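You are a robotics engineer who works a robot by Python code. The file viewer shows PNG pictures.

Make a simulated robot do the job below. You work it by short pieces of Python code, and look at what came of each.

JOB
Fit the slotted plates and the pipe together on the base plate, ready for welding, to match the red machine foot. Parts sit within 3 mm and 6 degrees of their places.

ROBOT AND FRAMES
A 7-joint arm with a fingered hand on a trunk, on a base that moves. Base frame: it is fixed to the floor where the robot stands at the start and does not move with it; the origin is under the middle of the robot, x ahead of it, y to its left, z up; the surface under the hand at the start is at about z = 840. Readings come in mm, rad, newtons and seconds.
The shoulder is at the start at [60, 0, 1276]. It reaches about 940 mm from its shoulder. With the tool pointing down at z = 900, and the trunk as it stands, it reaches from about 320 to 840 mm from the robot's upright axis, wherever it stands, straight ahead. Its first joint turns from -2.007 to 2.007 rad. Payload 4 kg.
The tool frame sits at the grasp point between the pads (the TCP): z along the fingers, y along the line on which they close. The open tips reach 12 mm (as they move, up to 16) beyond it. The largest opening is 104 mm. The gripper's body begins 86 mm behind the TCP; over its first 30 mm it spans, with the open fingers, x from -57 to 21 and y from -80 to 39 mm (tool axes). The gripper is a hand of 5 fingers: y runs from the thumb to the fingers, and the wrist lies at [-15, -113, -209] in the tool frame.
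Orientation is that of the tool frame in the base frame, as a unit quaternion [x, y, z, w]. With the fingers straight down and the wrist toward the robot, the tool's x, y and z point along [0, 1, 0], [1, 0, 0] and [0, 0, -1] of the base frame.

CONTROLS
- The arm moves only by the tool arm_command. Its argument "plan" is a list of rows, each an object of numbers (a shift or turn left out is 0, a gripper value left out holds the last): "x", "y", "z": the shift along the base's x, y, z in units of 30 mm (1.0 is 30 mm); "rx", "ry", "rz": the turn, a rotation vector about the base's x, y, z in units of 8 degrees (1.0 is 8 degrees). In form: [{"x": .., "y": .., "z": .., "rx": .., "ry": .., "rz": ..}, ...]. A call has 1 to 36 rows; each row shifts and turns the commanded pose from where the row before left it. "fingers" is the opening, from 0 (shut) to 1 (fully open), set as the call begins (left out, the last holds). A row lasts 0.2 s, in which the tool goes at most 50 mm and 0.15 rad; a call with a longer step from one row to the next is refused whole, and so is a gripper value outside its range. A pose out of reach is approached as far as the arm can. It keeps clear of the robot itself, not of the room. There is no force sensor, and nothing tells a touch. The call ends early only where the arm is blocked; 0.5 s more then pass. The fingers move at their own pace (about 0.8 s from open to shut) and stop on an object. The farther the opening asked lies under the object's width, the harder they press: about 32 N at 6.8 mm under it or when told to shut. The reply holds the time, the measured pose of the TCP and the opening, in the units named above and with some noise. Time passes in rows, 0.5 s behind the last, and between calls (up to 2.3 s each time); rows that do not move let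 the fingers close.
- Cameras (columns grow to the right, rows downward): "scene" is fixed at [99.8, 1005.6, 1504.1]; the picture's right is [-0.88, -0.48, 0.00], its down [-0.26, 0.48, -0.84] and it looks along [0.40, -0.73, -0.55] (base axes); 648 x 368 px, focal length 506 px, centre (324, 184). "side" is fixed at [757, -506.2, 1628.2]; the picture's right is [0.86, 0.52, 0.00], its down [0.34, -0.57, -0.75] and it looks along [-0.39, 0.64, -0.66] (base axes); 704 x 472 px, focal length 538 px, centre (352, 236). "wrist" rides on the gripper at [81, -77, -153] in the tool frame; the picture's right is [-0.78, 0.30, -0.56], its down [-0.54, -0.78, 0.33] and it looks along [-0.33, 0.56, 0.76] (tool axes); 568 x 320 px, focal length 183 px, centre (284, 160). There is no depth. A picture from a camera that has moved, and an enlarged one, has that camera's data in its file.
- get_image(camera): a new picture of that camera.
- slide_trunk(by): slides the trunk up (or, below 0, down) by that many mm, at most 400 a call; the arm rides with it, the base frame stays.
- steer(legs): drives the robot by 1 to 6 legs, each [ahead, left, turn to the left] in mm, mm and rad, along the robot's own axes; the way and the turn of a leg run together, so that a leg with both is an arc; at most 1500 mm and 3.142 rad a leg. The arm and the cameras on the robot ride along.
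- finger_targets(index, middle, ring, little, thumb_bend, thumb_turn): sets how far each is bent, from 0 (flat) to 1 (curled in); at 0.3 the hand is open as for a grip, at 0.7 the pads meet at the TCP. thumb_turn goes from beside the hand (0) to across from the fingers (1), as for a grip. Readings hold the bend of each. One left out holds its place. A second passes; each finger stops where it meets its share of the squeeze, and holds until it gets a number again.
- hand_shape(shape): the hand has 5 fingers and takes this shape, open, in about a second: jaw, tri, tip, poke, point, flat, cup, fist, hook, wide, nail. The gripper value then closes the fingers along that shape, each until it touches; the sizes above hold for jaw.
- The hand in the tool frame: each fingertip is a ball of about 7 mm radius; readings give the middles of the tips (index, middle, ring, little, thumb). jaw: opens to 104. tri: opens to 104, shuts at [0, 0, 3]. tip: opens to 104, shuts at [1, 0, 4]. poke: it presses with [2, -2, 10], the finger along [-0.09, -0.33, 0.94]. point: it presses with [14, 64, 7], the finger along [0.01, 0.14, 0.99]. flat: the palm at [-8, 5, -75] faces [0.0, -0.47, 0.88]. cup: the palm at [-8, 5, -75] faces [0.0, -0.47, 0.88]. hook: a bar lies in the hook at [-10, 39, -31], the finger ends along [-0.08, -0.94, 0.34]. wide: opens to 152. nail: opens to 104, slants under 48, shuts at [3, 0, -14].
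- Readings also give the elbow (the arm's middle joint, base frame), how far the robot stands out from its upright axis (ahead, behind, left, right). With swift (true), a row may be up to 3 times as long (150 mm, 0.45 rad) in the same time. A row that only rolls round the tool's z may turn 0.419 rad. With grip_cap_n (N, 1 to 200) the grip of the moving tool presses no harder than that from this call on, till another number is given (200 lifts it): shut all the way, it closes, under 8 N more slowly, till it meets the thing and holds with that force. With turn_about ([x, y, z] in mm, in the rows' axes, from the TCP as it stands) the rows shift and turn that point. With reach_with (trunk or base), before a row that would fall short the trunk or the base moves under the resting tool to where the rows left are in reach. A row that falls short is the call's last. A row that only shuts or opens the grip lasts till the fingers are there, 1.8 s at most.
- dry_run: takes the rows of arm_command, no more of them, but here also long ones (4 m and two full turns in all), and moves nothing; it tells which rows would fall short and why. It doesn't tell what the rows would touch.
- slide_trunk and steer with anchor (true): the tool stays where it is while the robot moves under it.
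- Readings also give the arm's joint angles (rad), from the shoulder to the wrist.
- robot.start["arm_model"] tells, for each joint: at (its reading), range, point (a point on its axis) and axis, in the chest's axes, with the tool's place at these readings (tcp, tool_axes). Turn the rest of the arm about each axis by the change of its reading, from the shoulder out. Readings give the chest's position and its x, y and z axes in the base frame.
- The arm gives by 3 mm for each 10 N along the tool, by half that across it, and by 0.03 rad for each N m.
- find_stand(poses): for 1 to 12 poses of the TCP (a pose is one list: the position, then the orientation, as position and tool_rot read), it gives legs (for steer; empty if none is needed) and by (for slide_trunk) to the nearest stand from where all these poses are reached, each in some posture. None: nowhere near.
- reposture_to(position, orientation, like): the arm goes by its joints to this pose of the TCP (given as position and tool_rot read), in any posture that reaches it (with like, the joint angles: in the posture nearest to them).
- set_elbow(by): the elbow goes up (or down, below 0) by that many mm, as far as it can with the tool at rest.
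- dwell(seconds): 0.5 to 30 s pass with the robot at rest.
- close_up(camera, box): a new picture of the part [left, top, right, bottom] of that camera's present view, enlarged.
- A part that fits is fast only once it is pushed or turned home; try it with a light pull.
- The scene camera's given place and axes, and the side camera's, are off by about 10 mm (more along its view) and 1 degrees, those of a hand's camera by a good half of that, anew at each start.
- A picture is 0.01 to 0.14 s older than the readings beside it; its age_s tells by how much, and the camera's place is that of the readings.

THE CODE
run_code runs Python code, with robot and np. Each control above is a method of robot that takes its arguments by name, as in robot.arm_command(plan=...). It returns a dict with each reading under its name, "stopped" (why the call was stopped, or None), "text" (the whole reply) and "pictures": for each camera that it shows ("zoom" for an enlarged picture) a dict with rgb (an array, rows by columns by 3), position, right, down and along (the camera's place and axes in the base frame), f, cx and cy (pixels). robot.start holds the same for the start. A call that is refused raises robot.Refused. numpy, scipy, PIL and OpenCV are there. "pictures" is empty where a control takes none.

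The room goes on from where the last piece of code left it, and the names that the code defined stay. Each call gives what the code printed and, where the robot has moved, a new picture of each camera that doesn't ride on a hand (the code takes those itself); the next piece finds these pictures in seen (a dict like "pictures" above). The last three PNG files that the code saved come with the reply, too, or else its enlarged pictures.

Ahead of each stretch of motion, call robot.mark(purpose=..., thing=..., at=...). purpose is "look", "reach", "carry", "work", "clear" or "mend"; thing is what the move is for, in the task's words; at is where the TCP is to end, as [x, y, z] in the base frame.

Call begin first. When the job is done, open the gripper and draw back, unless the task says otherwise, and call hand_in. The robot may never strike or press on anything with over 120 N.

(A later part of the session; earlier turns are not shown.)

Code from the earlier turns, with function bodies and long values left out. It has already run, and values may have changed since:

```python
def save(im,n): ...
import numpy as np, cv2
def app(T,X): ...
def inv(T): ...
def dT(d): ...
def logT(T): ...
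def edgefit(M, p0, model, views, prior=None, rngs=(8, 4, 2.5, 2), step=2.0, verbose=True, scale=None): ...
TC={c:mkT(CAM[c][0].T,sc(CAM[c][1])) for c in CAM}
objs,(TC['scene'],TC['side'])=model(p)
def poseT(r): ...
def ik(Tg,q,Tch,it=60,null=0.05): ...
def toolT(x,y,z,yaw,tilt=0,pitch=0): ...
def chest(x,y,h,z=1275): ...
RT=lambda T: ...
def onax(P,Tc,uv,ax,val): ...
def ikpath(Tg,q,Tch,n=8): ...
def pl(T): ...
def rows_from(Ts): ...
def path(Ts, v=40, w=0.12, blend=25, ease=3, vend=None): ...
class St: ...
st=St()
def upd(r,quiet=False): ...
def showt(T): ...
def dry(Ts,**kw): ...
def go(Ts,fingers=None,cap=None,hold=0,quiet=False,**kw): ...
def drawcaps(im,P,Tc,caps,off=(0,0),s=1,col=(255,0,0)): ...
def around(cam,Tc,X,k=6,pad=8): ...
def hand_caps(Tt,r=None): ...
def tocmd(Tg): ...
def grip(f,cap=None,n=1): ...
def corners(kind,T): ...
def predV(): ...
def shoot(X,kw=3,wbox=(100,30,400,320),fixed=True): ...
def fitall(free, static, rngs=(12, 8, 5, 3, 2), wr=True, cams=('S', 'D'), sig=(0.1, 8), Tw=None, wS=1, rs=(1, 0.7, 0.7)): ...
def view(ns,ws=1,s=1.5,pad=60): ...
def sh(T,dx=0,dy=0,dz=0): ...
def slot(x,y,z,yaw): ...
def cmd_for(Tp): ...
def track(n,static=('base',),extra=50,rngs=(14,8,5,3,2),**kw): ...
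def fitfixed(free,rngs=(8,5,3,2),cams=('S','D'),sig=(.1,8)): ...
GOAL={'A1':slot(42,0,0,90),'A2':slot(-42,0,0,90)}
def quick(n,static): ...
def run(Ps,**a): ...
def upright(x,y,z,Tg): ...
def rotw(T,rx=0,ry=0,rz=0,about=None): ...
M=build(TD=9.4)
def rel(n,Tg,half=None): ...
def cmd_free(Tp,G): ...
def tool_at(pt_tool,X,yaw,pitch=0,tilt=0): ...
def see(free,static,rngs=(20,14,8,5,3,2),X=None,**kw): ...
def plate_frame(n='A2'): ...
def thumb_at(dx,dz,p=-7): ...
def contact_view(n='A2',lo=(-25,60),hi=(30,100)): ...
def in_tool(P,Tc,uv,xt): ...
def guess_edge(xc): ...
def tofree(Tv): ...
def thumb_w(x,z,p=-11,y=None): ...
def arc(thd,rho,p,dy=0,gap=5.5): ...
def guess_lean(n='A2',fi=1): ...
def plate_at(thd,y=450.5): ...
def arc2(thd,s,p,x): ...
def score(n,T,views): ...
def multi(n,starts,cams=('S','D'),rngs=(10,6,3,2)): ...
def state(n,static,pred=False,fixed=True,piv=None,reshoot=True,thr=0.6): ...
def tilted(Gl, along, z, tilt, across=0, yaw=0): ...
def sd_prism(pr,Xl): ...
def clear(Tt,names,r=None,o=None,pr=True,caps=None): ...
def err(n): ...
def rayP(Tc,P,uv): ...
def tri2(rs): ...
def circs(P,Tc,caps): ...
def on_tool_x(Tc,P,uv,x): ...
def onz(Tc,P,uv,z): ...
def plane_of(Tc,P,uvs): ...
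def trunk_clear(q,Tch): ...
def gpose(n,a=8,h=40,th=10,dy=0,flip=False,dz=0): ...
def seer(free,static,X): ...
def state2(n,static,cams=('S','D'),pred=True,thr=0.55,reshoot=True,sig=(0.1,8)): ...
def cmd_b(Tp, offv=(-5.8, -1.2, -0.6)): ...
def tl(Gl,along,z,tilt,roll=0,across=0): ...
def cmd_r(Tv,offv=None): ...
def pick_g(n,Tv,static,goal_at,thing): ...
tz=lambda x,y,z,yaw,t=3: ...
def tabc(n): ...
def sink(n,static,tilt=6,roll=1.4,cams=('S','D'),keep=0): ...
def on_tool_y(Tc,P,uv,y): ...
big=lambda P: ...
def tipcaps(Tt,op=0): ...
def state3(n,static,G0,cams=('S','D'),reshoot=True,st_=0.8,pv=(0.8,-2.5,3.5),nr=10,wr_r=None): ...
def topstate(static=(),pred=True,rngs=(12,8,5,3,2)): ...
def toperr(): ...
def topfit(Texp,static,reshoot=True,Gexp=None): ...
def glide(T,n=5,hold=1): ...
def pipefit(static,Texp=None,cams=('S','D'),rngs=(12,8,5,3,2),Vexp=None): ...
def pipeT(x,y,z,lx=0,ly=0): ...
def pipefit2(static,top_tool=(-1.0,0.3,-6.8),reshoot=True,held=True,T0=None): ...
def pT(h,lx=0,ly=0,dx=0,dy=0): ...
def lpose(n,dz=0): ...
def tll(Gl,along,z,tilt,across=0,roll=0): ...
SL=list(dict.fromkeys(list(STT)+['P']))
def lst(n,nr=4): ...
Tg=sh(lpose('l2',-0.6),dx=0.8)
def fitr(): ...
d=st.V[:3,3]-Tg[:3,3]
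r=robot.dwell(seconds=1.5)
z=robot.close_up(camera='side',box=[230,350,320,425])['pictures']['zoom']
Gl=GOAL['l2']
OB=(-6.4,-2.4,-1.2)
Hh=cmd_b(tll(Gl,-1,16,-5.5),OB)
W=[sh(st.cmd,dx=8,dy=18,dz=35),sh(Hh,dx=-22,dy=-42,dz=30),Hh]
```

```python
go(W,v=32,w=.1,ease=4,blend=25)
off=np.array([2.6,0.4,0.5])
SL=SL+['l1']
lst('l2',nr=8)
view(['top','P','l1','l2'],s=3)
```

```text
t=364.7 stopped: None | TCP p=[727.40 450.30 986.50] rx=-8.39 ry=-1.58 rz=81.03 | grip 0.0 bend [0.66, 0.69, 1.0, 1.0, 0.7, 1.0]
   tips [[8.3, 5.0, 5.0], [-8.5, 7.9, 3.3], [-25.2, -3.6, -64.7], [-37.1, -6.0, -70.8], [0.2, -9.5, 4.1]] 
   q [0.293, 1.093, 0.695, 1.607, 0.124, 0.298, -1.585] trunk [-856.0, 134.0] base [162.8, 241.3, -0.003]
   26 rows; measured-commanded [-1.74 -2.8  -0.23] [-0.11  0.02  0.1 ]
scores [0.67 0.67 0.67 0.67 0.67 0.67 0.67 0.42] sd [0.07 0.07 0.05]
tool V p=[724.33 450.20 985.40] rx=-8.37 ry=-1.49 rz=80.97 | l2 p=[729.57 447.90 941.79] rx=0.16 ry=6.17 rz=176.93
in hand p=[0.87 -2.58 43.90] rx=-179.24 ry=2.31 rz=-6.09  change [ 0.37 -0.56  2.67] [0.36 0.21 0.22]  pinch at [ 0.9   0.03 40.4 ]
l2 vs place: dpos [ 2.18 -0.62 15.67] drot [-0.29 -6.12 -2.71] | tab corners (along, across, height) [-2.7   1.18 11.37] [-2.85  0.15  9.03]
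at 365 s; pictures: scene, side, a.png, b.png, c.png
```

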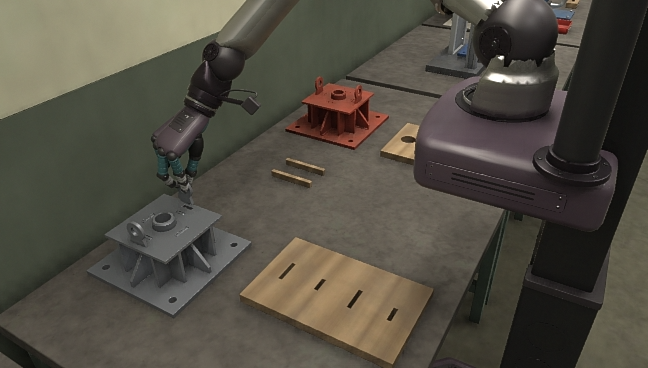

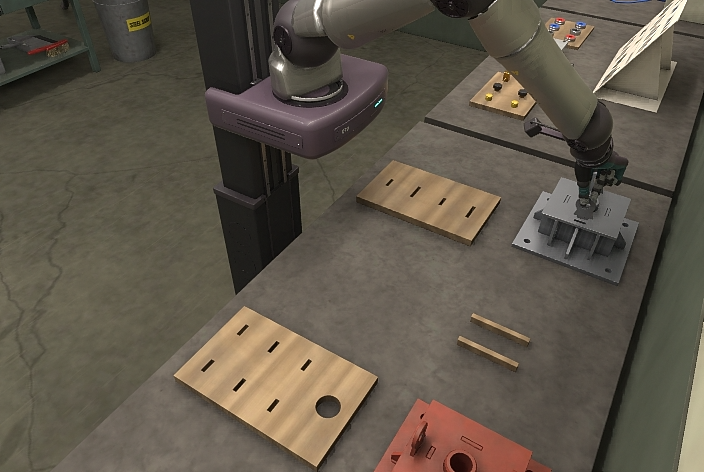

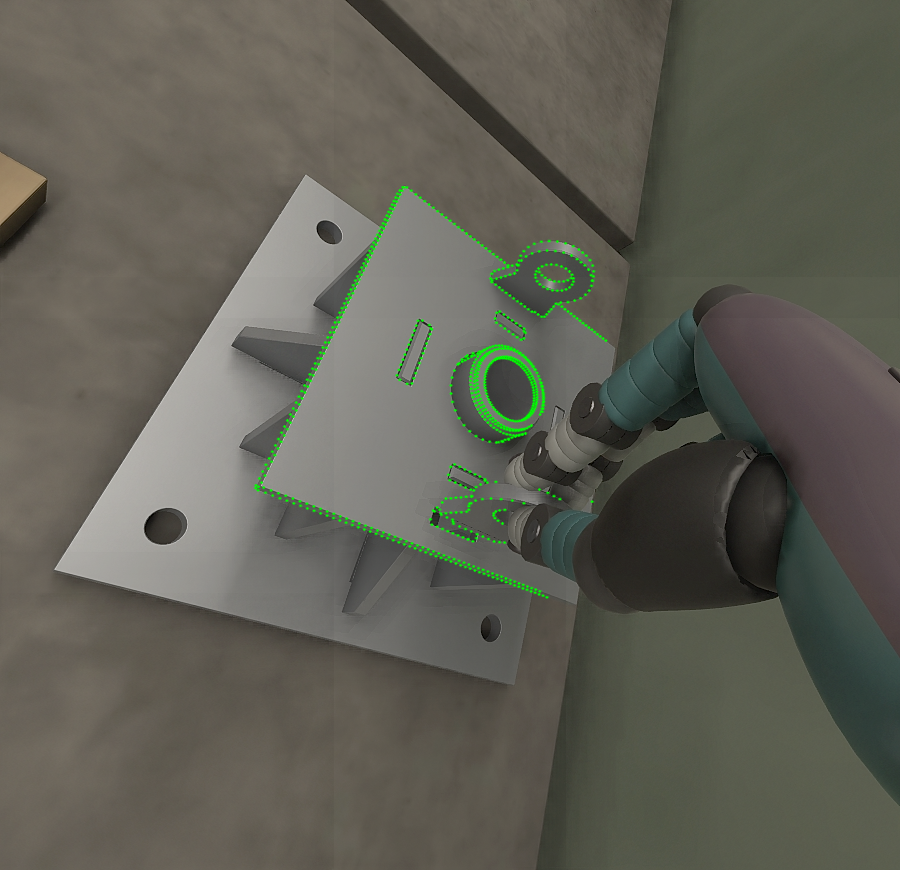

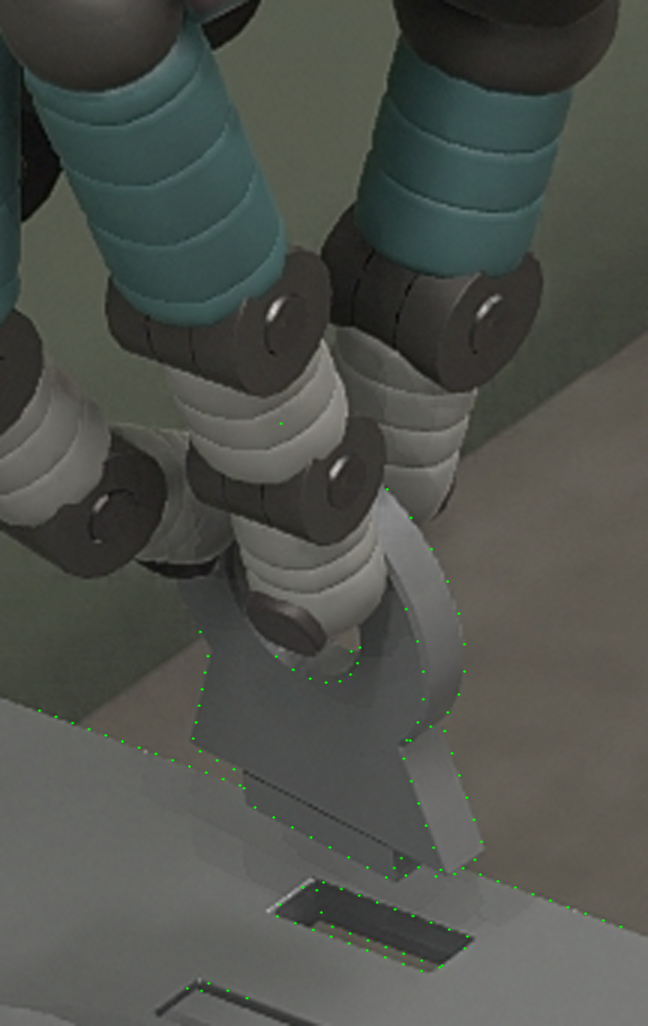

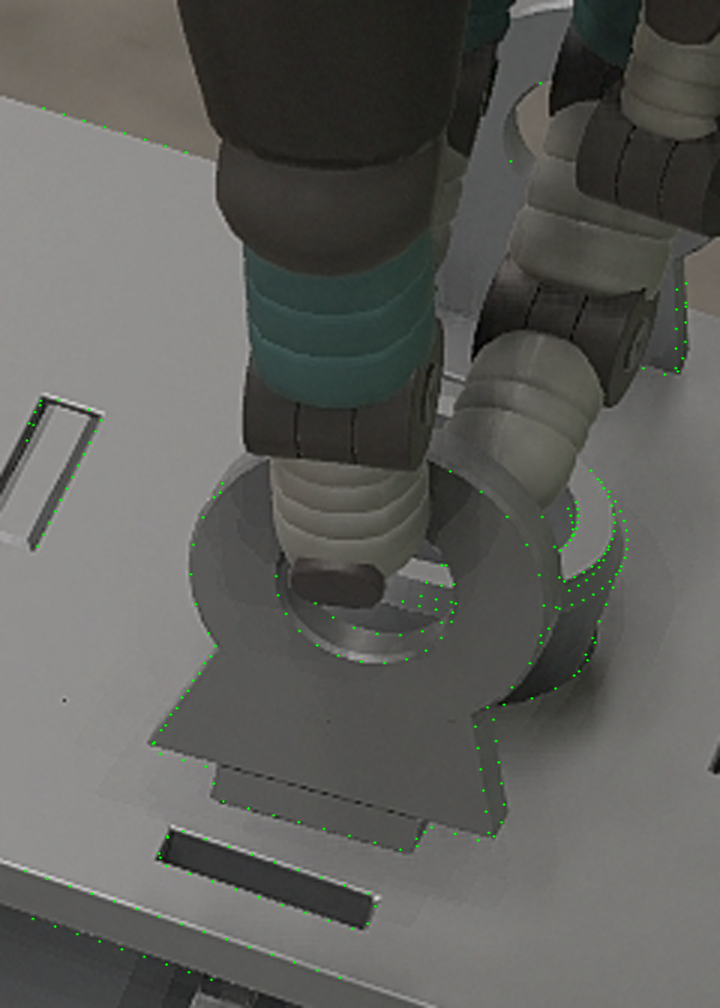

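```python
go([cmd_for(tll(Gl,-0.4,8.0,-6))],v=3,w=.03,ease=2)
hi,lo=lst('l2')
if st.score>.55 and lo[0]<0.4 and abs(lo[1])<1.8 and lo[2]>0:
    go([cmd_for(tll(Gl,-0.2,5.2,-6))],v=1.5,w=.03,ease=1)
    hi,lo=lst('l2')
view(['top','P','l2'],s=3)
```

```text
t=366.1 stopped: None | TCP p=[724.10 450.00 977.70] rx=-8.06 ry=-1.72 rz=83.57 | grip 0.0 bend [0.66, 0.69, 1.0, 1.0, 0.7, 1.0]
   tips [[8.3, 5.0, 5.0], [-8.5, 7.9, 3.3], [-25.2, -3.6, -64.7], [-37.1, -6.0, -70.8], [0.2, -9.5, 4.1]] 
   q [0.298, 1.124, 0.705, 1.585, 0.105, 0.333, -1.616] trunk [-856.0, 134.0] base [162.8, 241.3, -0.003]
   5 rows; measured-commanded [-2.67 -3.36 -1.38] [-0.11  0.21 -0.07]
scores [0.7 0.7 0.7 0.7] sd [0.06 0.06 0.05]
tool V p=[722.11 450.90 978.03] rx=-7.98 ry=-1.65 rz=83.53 | l2 p=[727.22 448.94 934.49] rx=0.24 ry=6.10 rz=179.05
in hand p=[0.78 -2.63 43.80] rx=-178.90 ry=1.99 rz=-5.67  change [ 0.3  -0.34  0.41] [ 0.16  0.16 -0.1 ]  pinch at [ 0.76  0.2  40.3 ]
l2 vs place: dpos [-0.18  0.39  8.36] drot [-0.25 -6.05 -0.6 ] | tab corners (along, across, height) [-0.35 -0.25  4.05] [-0.47 -0.48  1.74]
t=367.2 stopped: None | TCP p=[724.60 449.10 976.00] rx=-8.29 ry=-1.81 rz=84.04 | grip 0.0 bend [0.66, 0.7, 1.0, 1.0, 0.7, 1.0]
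   tips [[8.3, 5.0, 5.0], [-8.5, 7.9, 3.3], [-25.2, -3.6, -64.7], [-37.1, -6.0, -70.8], [0.2, -9.5, 4.1]] 
   q [0.309, 1.136, 0.712, 1.587, 0.096, 0.328, -1.632] trunk [-856.0, 134.0] base [162.8, 241.3, -0.003]
   3 rows; measured-commanded [-1.99 -3.63  0.07] [-0.28 -0.07 -0.21]
scores [0.68 0.68 0.68 0.32] sd [0.07 0.06 0.05]
tool V p=[721.59 449.90 974.89] rx=-8.30 ry=-1.91 rz=84.04 | l2 p=[727.80 447.94 931.66] rx=0.51 ry=7.60 rz=179.12
in hand p=[-0.09 -2.75 43.63] rx=-178.33 ry=0.83 rz=-5.28  change [ 0.46 -1.21  0.37] [-0.03  0.21 -0.16]  pinch at [ 0.8   0.4  40.13]
l2 vs place: dpos [ 0.41 -0.6   5.53] drot [-0.52 -7.55 -0.56] | tab corners (along, across, height) [-1.04  0.75  1.52] [-1.23  0.55 -1.37]
at 367 s; pictures: scene, side, a.png, b.png, c.png
```

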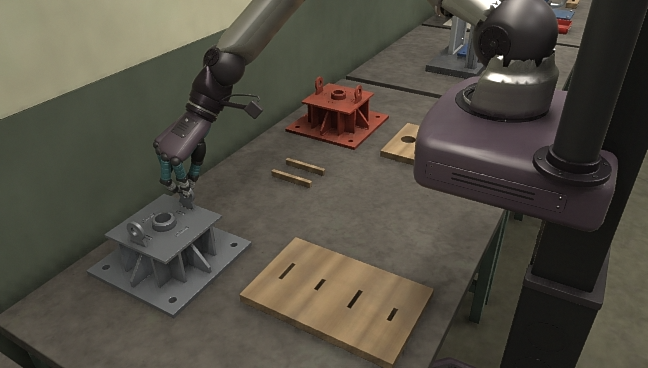

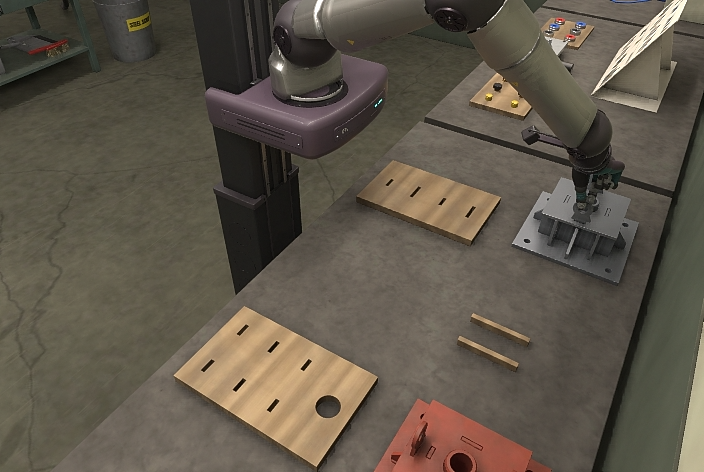

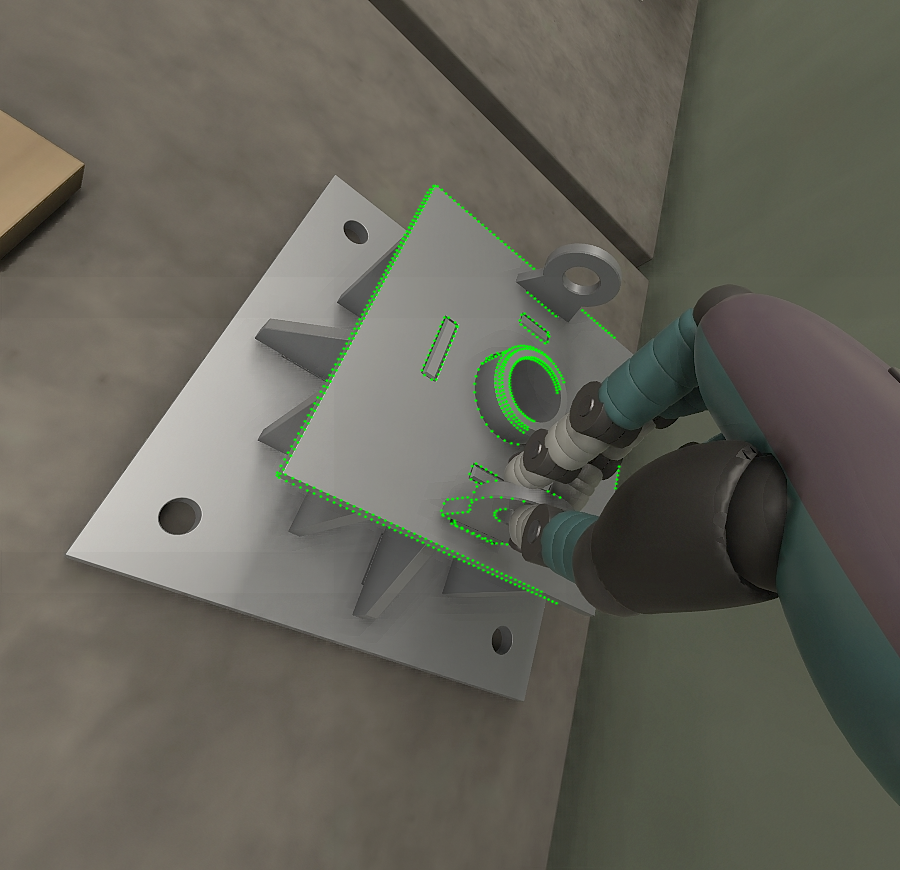

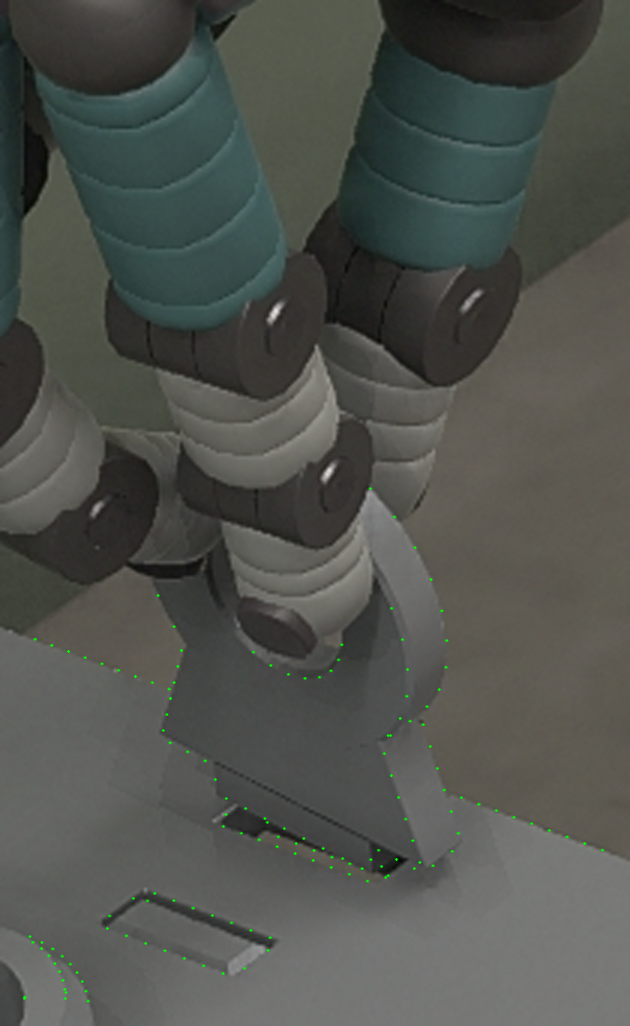

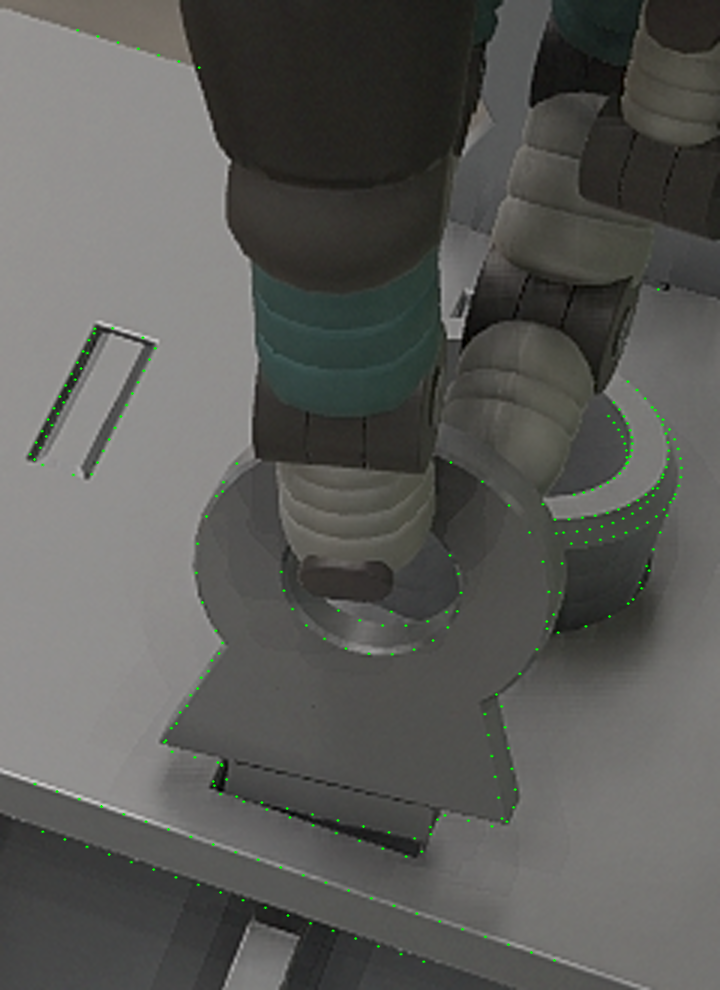

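```python
go([cmd_for(tll(Gl,0.4,5.3,-7.5))],v=1,w=.03,ease=1)
hi,lo=lst('l2')
if st.score>.55 and hi[0]>-0.25 and abs(hi[1])<1.2 and lo[2]<-0.5:
    go([cmd_for(tll(Gl,0.3,2.6,-7.0))],v=1.2,w=.03,ease=1)
    hi,lo=lst('l2')
view(['top','P','l2'],s=3)
```

```text
t=367.9 stopped: None | TCP p=[723.20 450.20 974.70] rx=-8.05 ry=-2.22 rz=84.64 | grip 0.0 bend [0.66, 0.7, 1.0, 1.0, 0.7, 1.0]
   tips [[9.3, 6.5, 5.0], [-8.5, 7.9, 3.3], [-25.2, -3.6, -64.7], [-37.1, -6.0, -70.8], [0.2, -9.5, 4.1]] 
   q [0.318, 1.143, 0.721, 1.585, 0.094, 0.34, -1.641] trunk [-856.0, 134.0] base [162.8, 241.3, -0.003]
   3 rows; measured-commanded [-1.87 -2.68 -1.01] [-0.38  0.08 -0.2 ]
scores [0.68 0.68 0.68 0.35] sd [0.07 0.06 0.05]
tool V p=[720.51 449.56 974.45] rx=-8.01 ry=-2.28 rz=84.53 | l2 p=[726.78 447.97 931.27] rx=0.12 ry=7.61 rz=179.19
in hand p=[-0.32 -2.70 43.57] rx=-178.28 ry=0.56 rz=-4.92  change [ 0.03 -0.28  0.36] [-0.05  0.07 -0.06]  pinch at [ 0.85  0.46 40.07]
l2 vs place: dpos [-0.61 -0.58  5.15] drot [-0.13 -7.56 -0.45] | tab corners (along, across, height) [-0.02  0.68  1.14] [-0.22  0.51 -1.75]
t=368.9 stopped: None | TCP p=[721.00 451.30 971.90] rx=-7.81 ry=-2.63 rz=85.12 | grip 0.0 bend [0.66, 0.7, 1.0, 1.0, 0.7, 1.0]
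   tips [[9.3, 6.5, 5.0], [-8.5, 7.9, 3.3], [-25.2, -3.6, -64.7], [-37.1, -6.0, -70.8], [0.2, -9.5, 4.1]] 
   q [0.323, 1.155, 0.726, 1.578, 0.091, 0.349, -1.649] trunk [-856.0, 134.0] base [162.8, 241.3, -0.003]
   3 rows; measured-commanded [-4.12 -2.01 -1.33] [-0.08 -0.28 -0.16]
scores [0.65 0.65 0.65 0.34] sd [0.07 0.06 0.06]
tool V p=[719.94 450.18 972.07] rx=-7.66 ry=-2.66 rz=85.01 | l2 p=[726.76 448.35 929.11] rx=0.47 ry=8.50 rz=179.12
in hand p=[-1.17 -3.21 43.40] rx=-177.45 ry=-0.66 rz=-4.45  change [ 0.73 -1.28  0.47] [ 0.04  0.   -0.14]  pinch at [ 0.82  0.46 39.93]
l2 vs place: dpos [-0.64 -0.19  2.99] drot [-0.48 -8.44 -0.55] | tab corners (along, across, height) [-0.05  0.34 -0.84] [-0.29  0.15 -4.07]
at 369 s; pictures: scene, side, a.png, b.png, c.png
```

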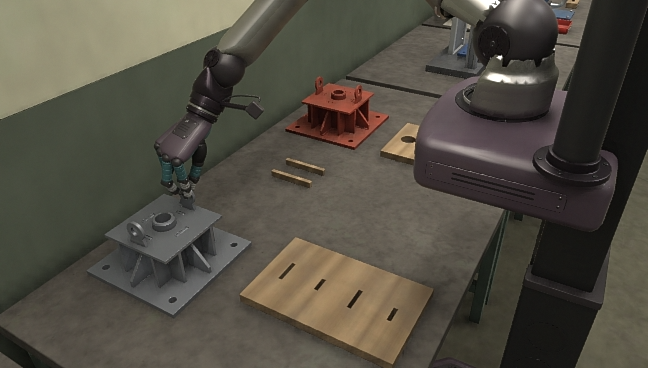

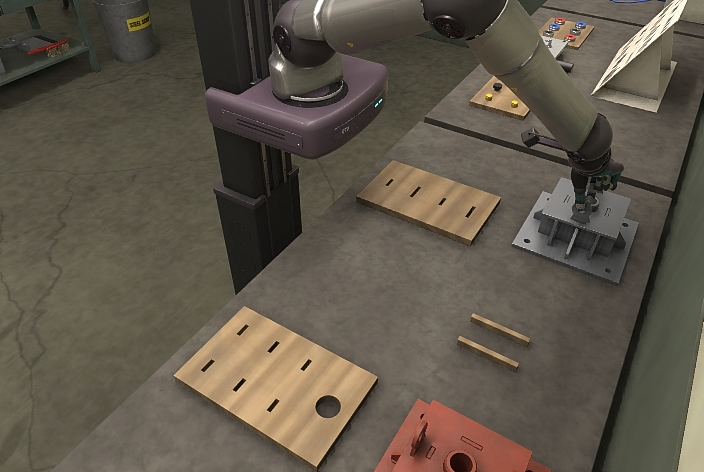

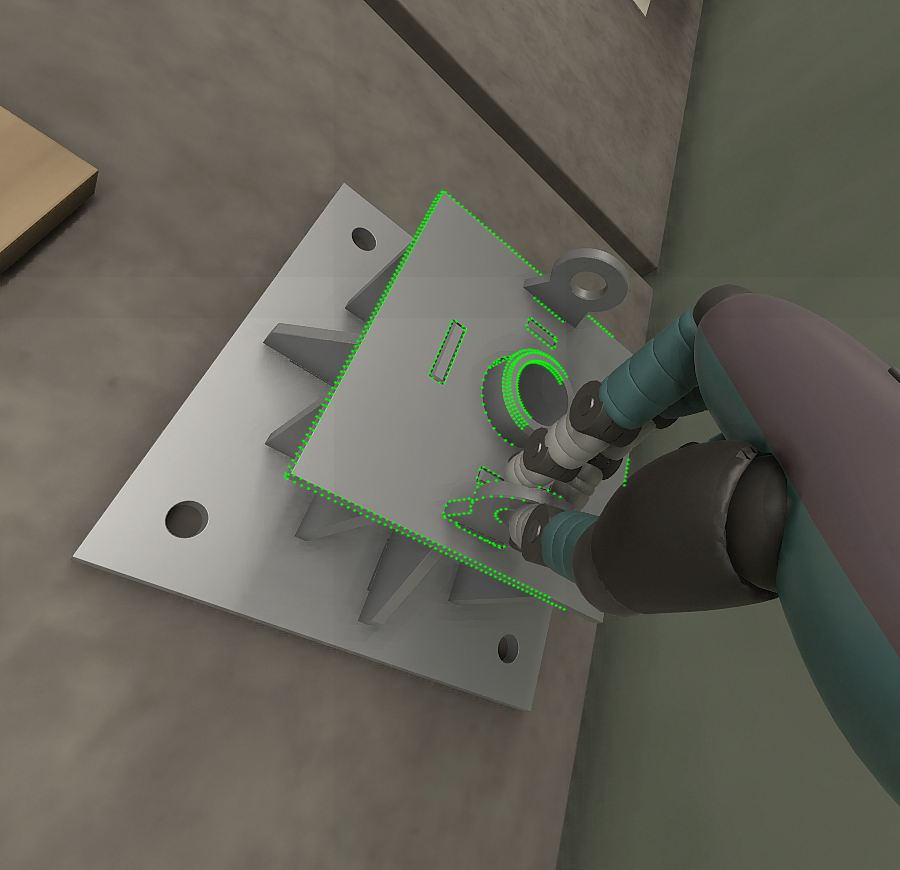

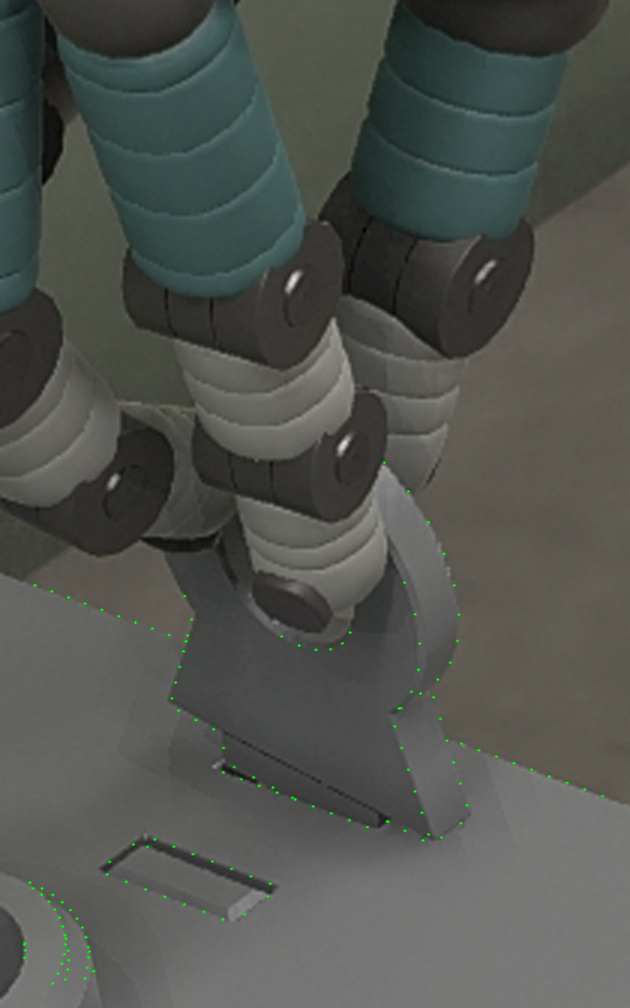

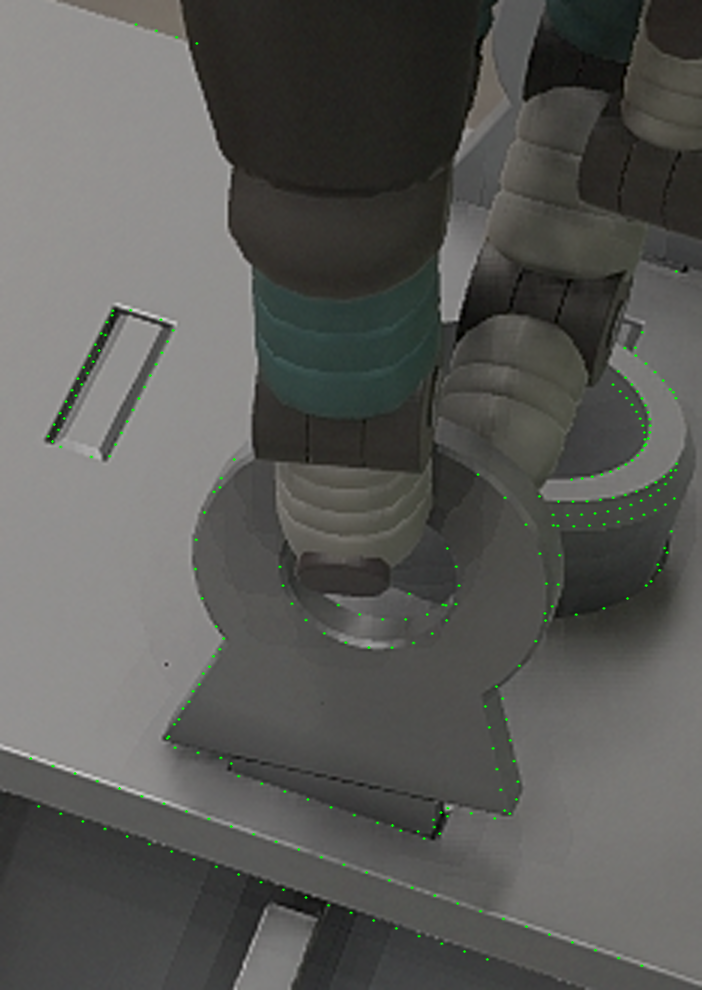

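```python
go([cmd_for(tll(Gl,0,1.2,-4.2)),cmd_for(tll(Gl,0,-0.3,-0.4))],v=2,w=.03,ease=1,blend=.3)
hi,lo=lst('l2')
view(['top','P','l2'],s=3)
```

```text
t=370.5 stopped: None | TCP p=[728.20 450.20 969.80] rx=0.78 ry=-2.49 rz=85.63 | grip 0.0 bend [0.66, 0.7, 1.0, 1.0, 0.7, 1.0]
   tips [[9.3, 6.5, 5.0], [-8.5, 7.9, 3.3], [-25.2, -3.6, -64.7], [-37.1, -6.0, -70.8], [0.1, -8.7, 3.9]] 
   q [0.272, 1.194, 0.688, 1.422, 0.108, 0.571, -1.58] trunk [-856.0, 134.0] base [162.8, 241.3, -0.003]
   6 rows; measured-commanded [-3.57 -2.83 -0.69] [-0.08  0.26  0.19]
scores [0.73 0.73 0.73 0.73] sd [0.06 0.06 0.06]
tool V p=[725.70 450.29 969.71] rx=0.52 ry=-2.55 rz=85.45 | l2 p=[727.01 448.84 926.25] rx=0.28 ry=0.87 rz=179.61
in hand p=[-1.81 -3.27 43.34] rx=-177.14 ry=-1.21 rz=-4.20  change [ 0.27 -0.57  0.26] [-0.25  0.14 -0.03]  pinch at [ 1.07  0.58 39.89]
l2 vs place: dpos [-0.39  0.3   0.12] drot [-0.29 -0.82 -0.03] | tab corners (along, across, height) [ 0.31 -0.27 -5.22] [ 0.31 -0.28 -5.53]
at 370 s; pictures: scene, side, a.png, b.png, c.png
```

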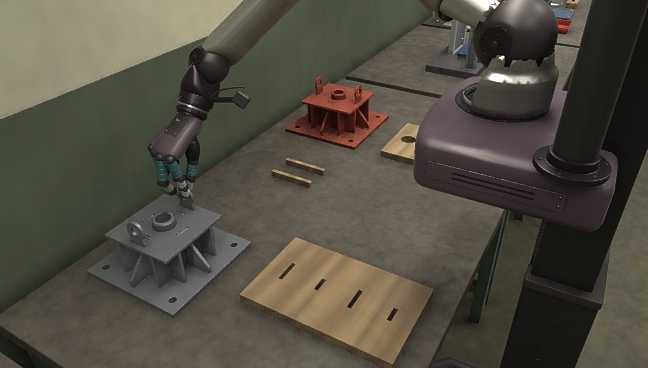

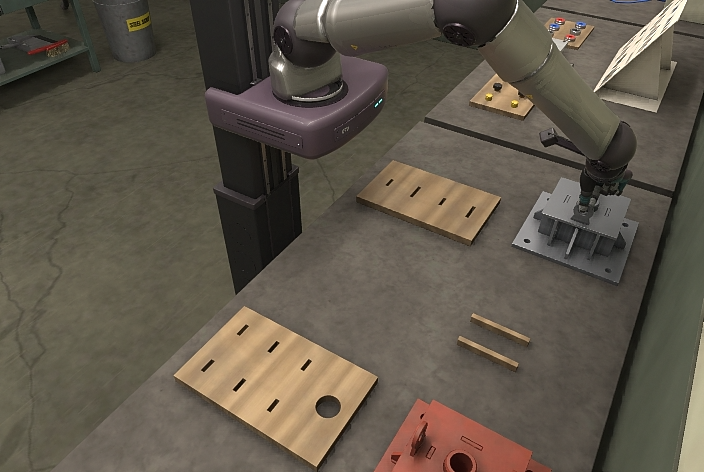

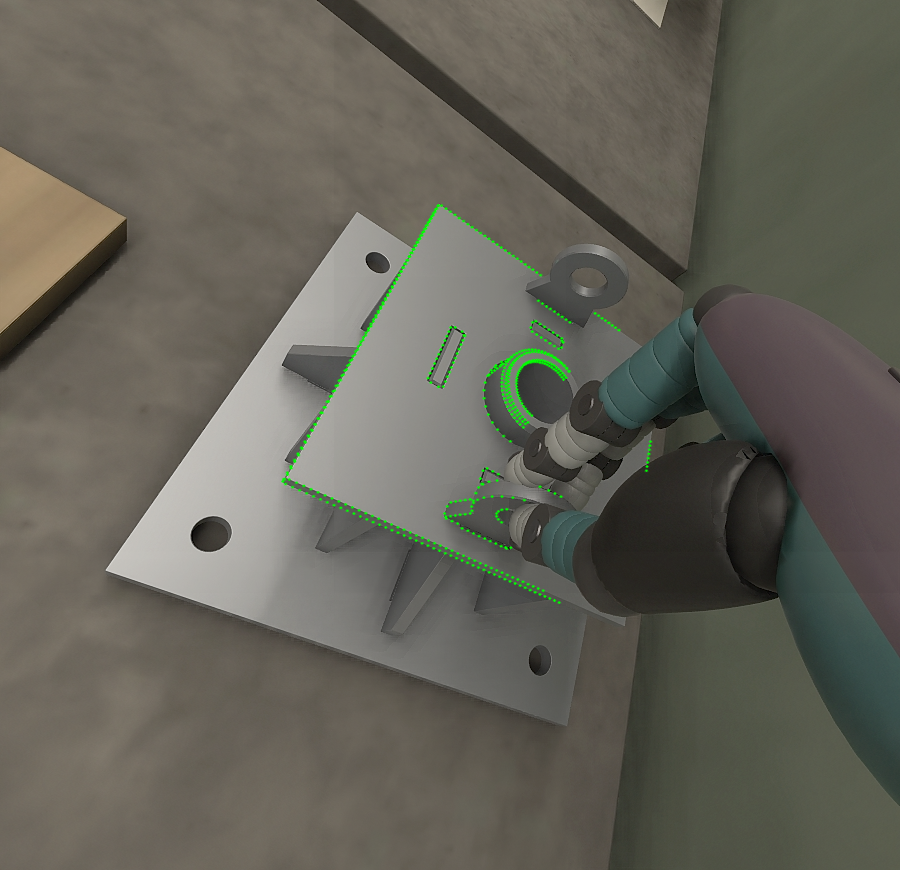

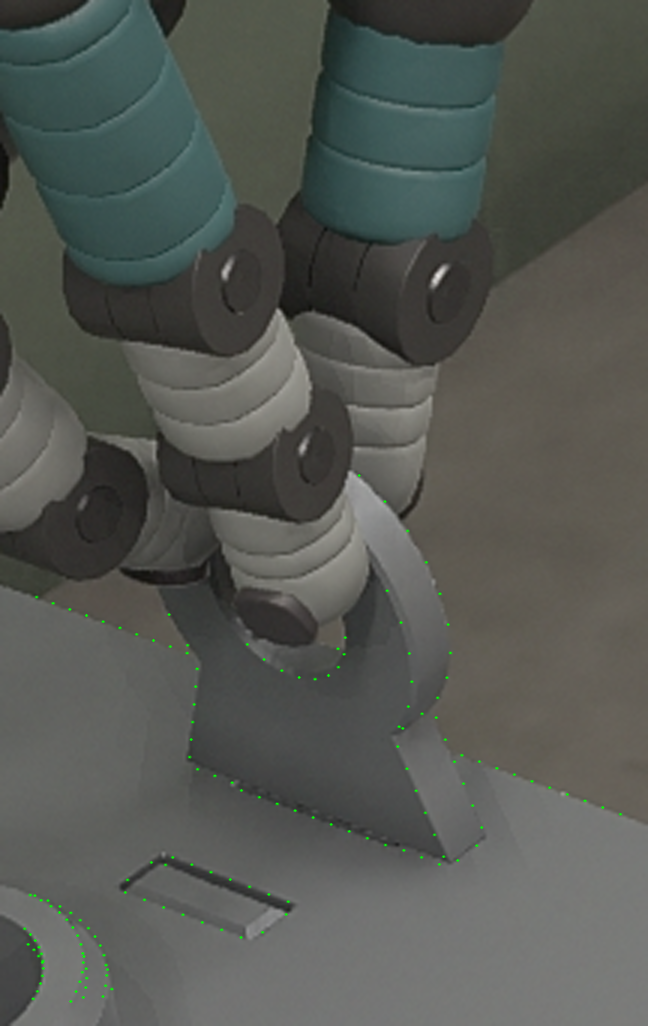

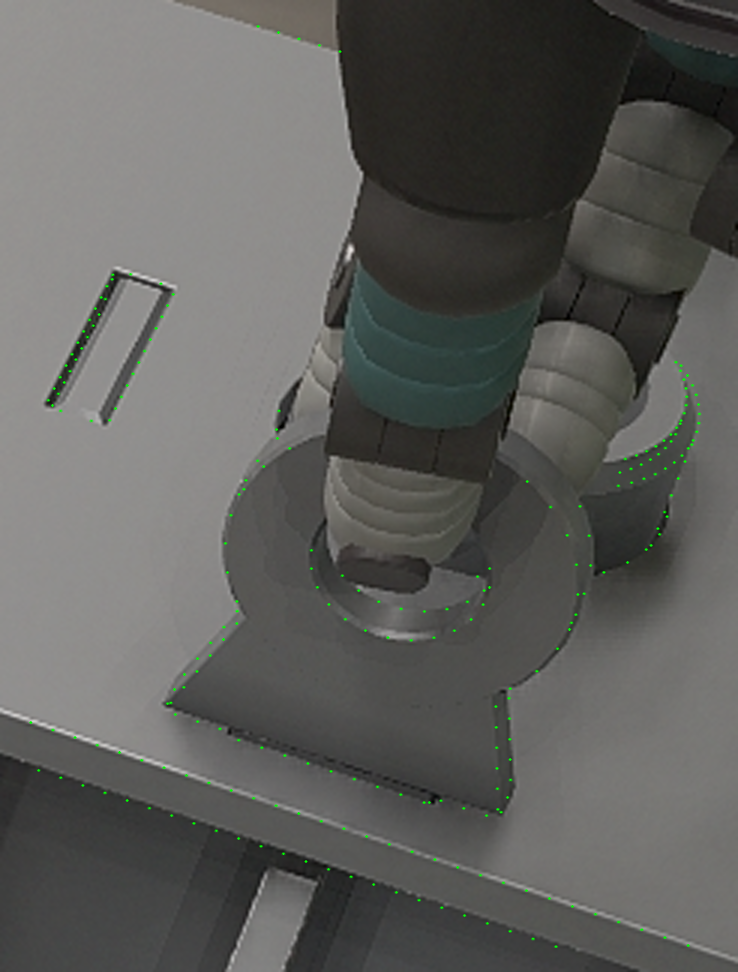

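```python
End=sh(st.cmd,dx=-140,dy=-90,dz=125)
W=[sh(st.cmd,dz=55),End]
print(robot.dry_run(plan=rows_from(path([st.cmd]+W,v=25,ease=3,blend=25)))['text'])
robot.mark(purpose='clear',thing='second lug',at=[float(v) for v in End[:3,3]])
grip(0.18)
if st.r['grip_width']>14:
    go(W,v=25,ease=3,blend=25,fingers=0.8)
```

```text
every row is in reach
fingertips at the last pose, as now bent (base frame): [[580.0, 367.0, 1089.0], [598.0, 368.0, 1090.0], [613.0, 351.0, 1159.0], [625.0, 348.0, 1164.0], [588.0, 351.0, 1090.0]]
t=372.1 stopped: None | TCP p=[728.00 450.30 970.20] rx=0.78 ry=-2.49 rz=85.63 | grip 18.0 bend [0.62, 0.63, 0.95, 0.97, 0.63, 1.0]
   tips [[8.2, 17.2, 4.4], [-8.4, 17.5, 3.7], [-25.2, -7.2, -55.1], [-37.4, -6.8, -63.1], [0.2, -17.8, 2.7]] 
   q [0.272, 1.196, 0.686, 1.421, 0.106, 0.571, -1.58] trunk [-856.0, 134.0] base [162.8, 241.3, -0.003]
t=375.0 stopped: None | TCP p=[588.20 359.40 1095.10] rx=0.56 ry=-2.62 rz=85.75 | grip 82.3 bend [0.38, 0.38, 0.95, 0.96, 0.38, 0.99]
   tips [[9.1, 48.4, 4.1], [-8.4, 48.2, 4.1], [-25.2, -7.2, -55.1], [-36.8, -8.4, -62.9], [0.8, -50.5, 3.2]] 
   q [0.766, 0.74, 0.939, 2.011, 0.206, 0.592, -1.655] trunk [-856.0, 134.0] base [162.8, 241.3, -0.003]
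   12 rows; measured-commanded [-3.57 -3.63 -0.39] [0.02 0.02 0.29]
at 375 s; pictures: scene, side
```

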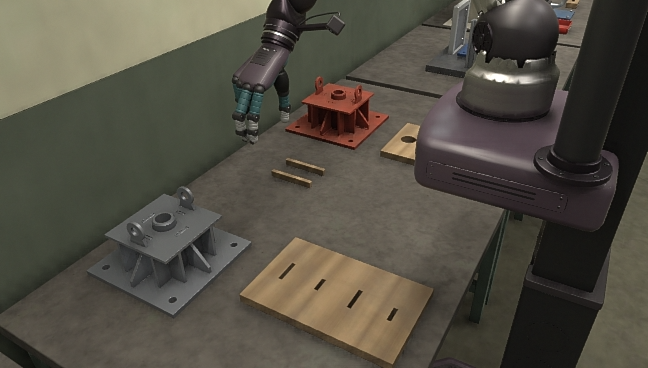

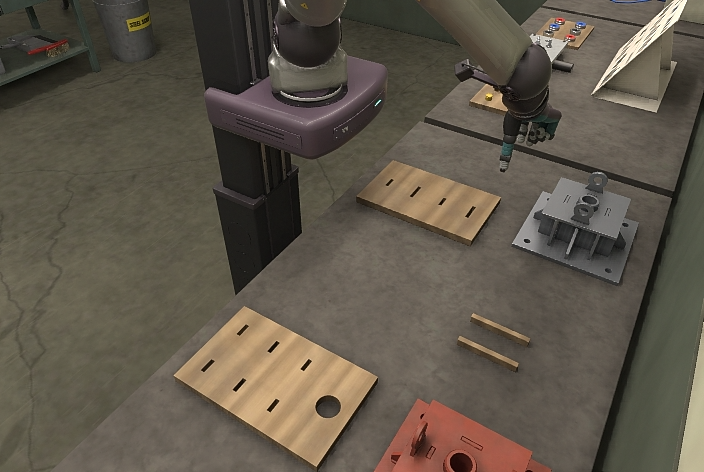

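```python
Xa=np.array([[728+dx,510.8+dy,z] for dx,dy,z in [(a*115,b*115,842) for a in (-1,1) for b in (-1,1)]+[(0,62,980),(0,-62,980)]])
st.D=around('side',TC['side'],Xa); st.S=around('scene',TC['scene'],Xa)
parts=['A1','A2','B1','B2','g1','g2','g3','g4','top','P','l1','l2']
keep=dict(objs)
for n in parts+['base']:
    o0=dict(objs)
    def model(p,n=n,o0=o0):
        o=dict(o0); o[n]=(o0[n][0],o0[n][1]@dT(p)); return o,[TC['scene'],TC['side']]
    s=np.r_[[.03]*3,[1.5]*3]
    p,C=edgefit(M,np.zeros(6),model,[dict(P=st.S,names=[n],caps=[]),dict(P=st.D,names=[n],caps=[])],lambda p:p/s,rngs=(5,3,2),step=1.5,verbose=False)
    T=o0[n][1]@dT(p); ref=GOAL.get(n,keep[n][1]); e=logT(inv(ref)@T)
    print('%-5s off its place: %s mm (%.1f), turned %s deg, sd %s'%(n,np.round(T[:3,3]-ref[:3,3],1),np.linalg.norm(T[:3,3]-ref[:3,3]),np.round(np.degrees(e[:3]),1),np.round(np.sqrt(np.diag(C))[3:],2)))
save(st.S['rgb'],'a.png'); save(st.D['rgb'],'b.png')
Xr=np.array([[715.7+dx,-154.5+dy,z] for dx,dy,z in [(a*115,b*115,842) for a in (-1,1) for b in (-1,1)]+[(62,0,980),(-62,0,980)]])
save(around('scene',TC['scene'],Xr)['rgb'],'c.png')
```

```text
A1    off its place: [ 0.3 -0.   0.7] mm (0.8), turned [-0.1  0.   0.1] deg, sd [0.16 0.06 0.09]
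A2    off its place: [-0.5 -0.   0.8] mm (1.0), turned [ 0.4 -0.2  0. ] deg, sd [0.13 0.1  0.07]
B1    off its place: [ 0.2 -0.3  0.6] mm (0.7), turned [-0.1  0.1 -0.2] deg, sd [0.05 0.15 0.11]
B2    off its place: [-0.3  0.1  0.9] mm (1.0), turned [-0.2  0.   0.2] deg, sd [0.26 0.18 0.09]
g1    off its place: [0.2 0.3 0.1] mm (0.4), turned [0.1 0.8 1.3] deg, sd [0.64 0.95 1.01]
g2    off its place: [ 0.5 -0.4  1. ] mm (1.2), turned [-0.1  0.8 -1.3] deg, sd [0.17 1.21 0.93]
g3    off its place: [-0.1 -0.2  0.2] mm (0.3), turned [-0.   0.3 -0.8] deg, sd [0.1 0.1 0.1]
g4    off its place: [-0.2 -0.6  0.2] mm (0.7), turned [0.4 1.4 1.8] deg, sd [1.16 0.13 0.94]
top   off its place: [-0.4 -0.3  0.2] mm (0.5), turned [-0.  -0.1  0.3] deg, sd [0.02 0.03 0.02]
P     off its place: [-0.1 -0.6 -0.5] mm (0.8), turned [-0.   0.1  0.3] deg, sd [0.19 0.17 0.03]
l1    off its place: [-0.2  0.1 -0.1] mm (0.3), turned [ 0.  -0.4  1.8] deg, sd [0.07 0.08 0.04]
l2    off its place: [-0.4  0.2 -0. ] mm (0.4), turned [ 0.  -0.3  0.2] deg, sd [0.06 0.09 0.04]
base  off its place: [ 0.1 -0.  -0.1] mm (0.1), turned [-0. -0.  0.] deg, sd [0.03 0.04 0.03]
at 375 s; pictures: a.png, b.png, c.png
```

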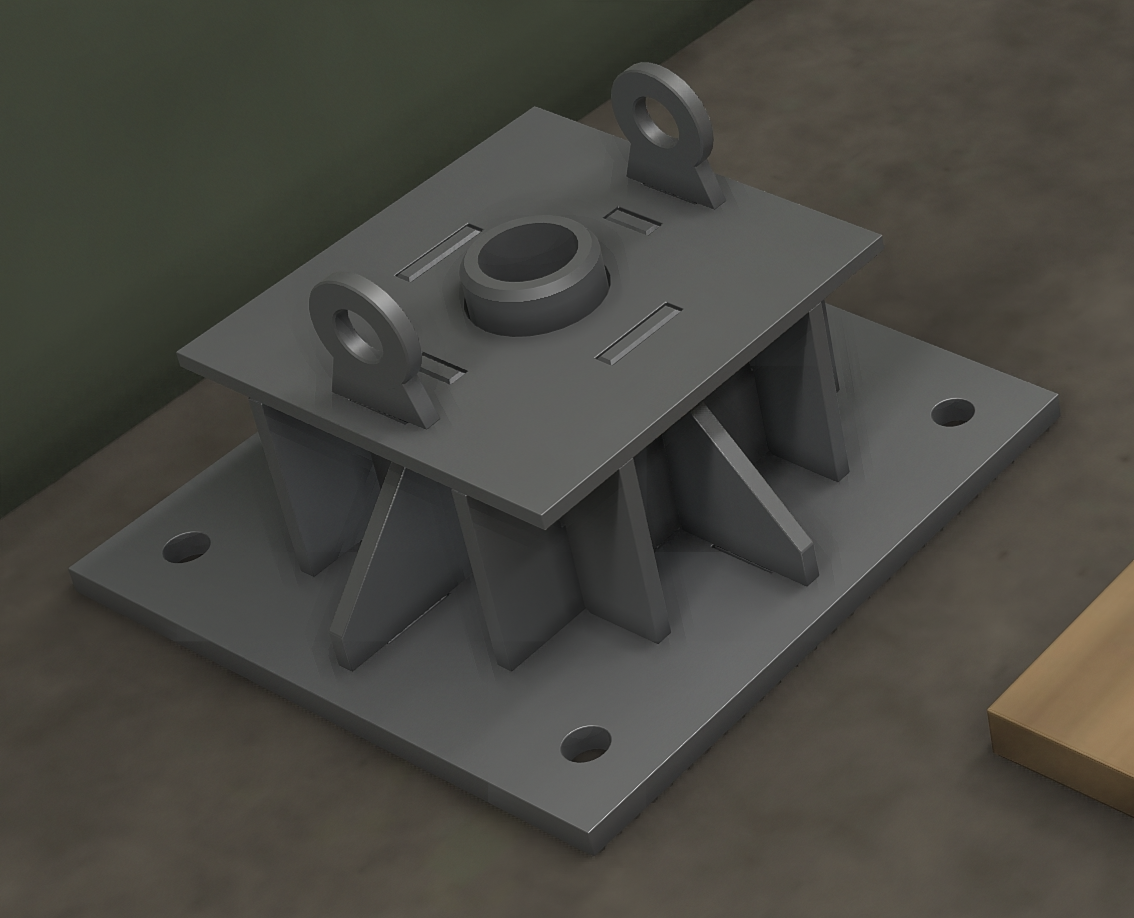

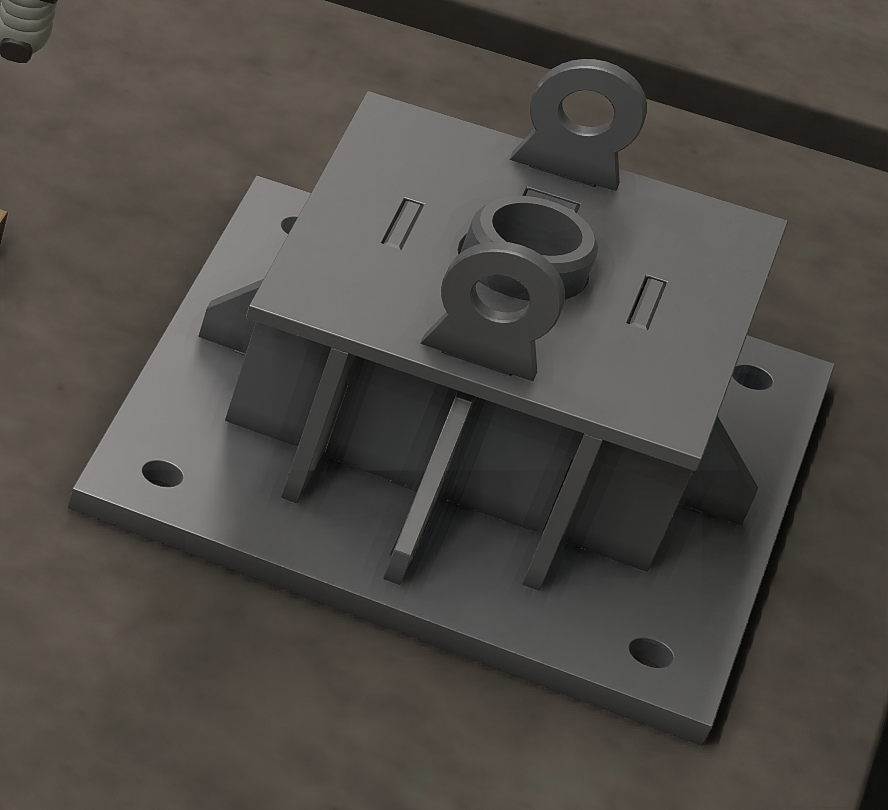

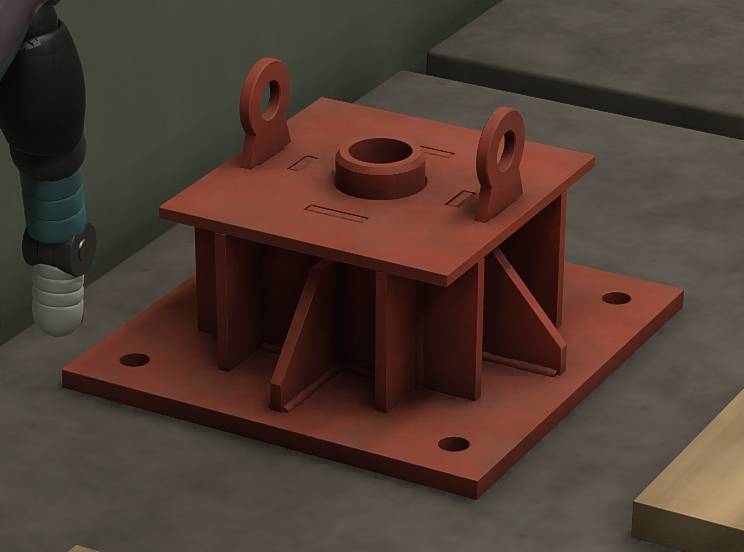

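Request:
hand_in()

```text
Handed in.
```

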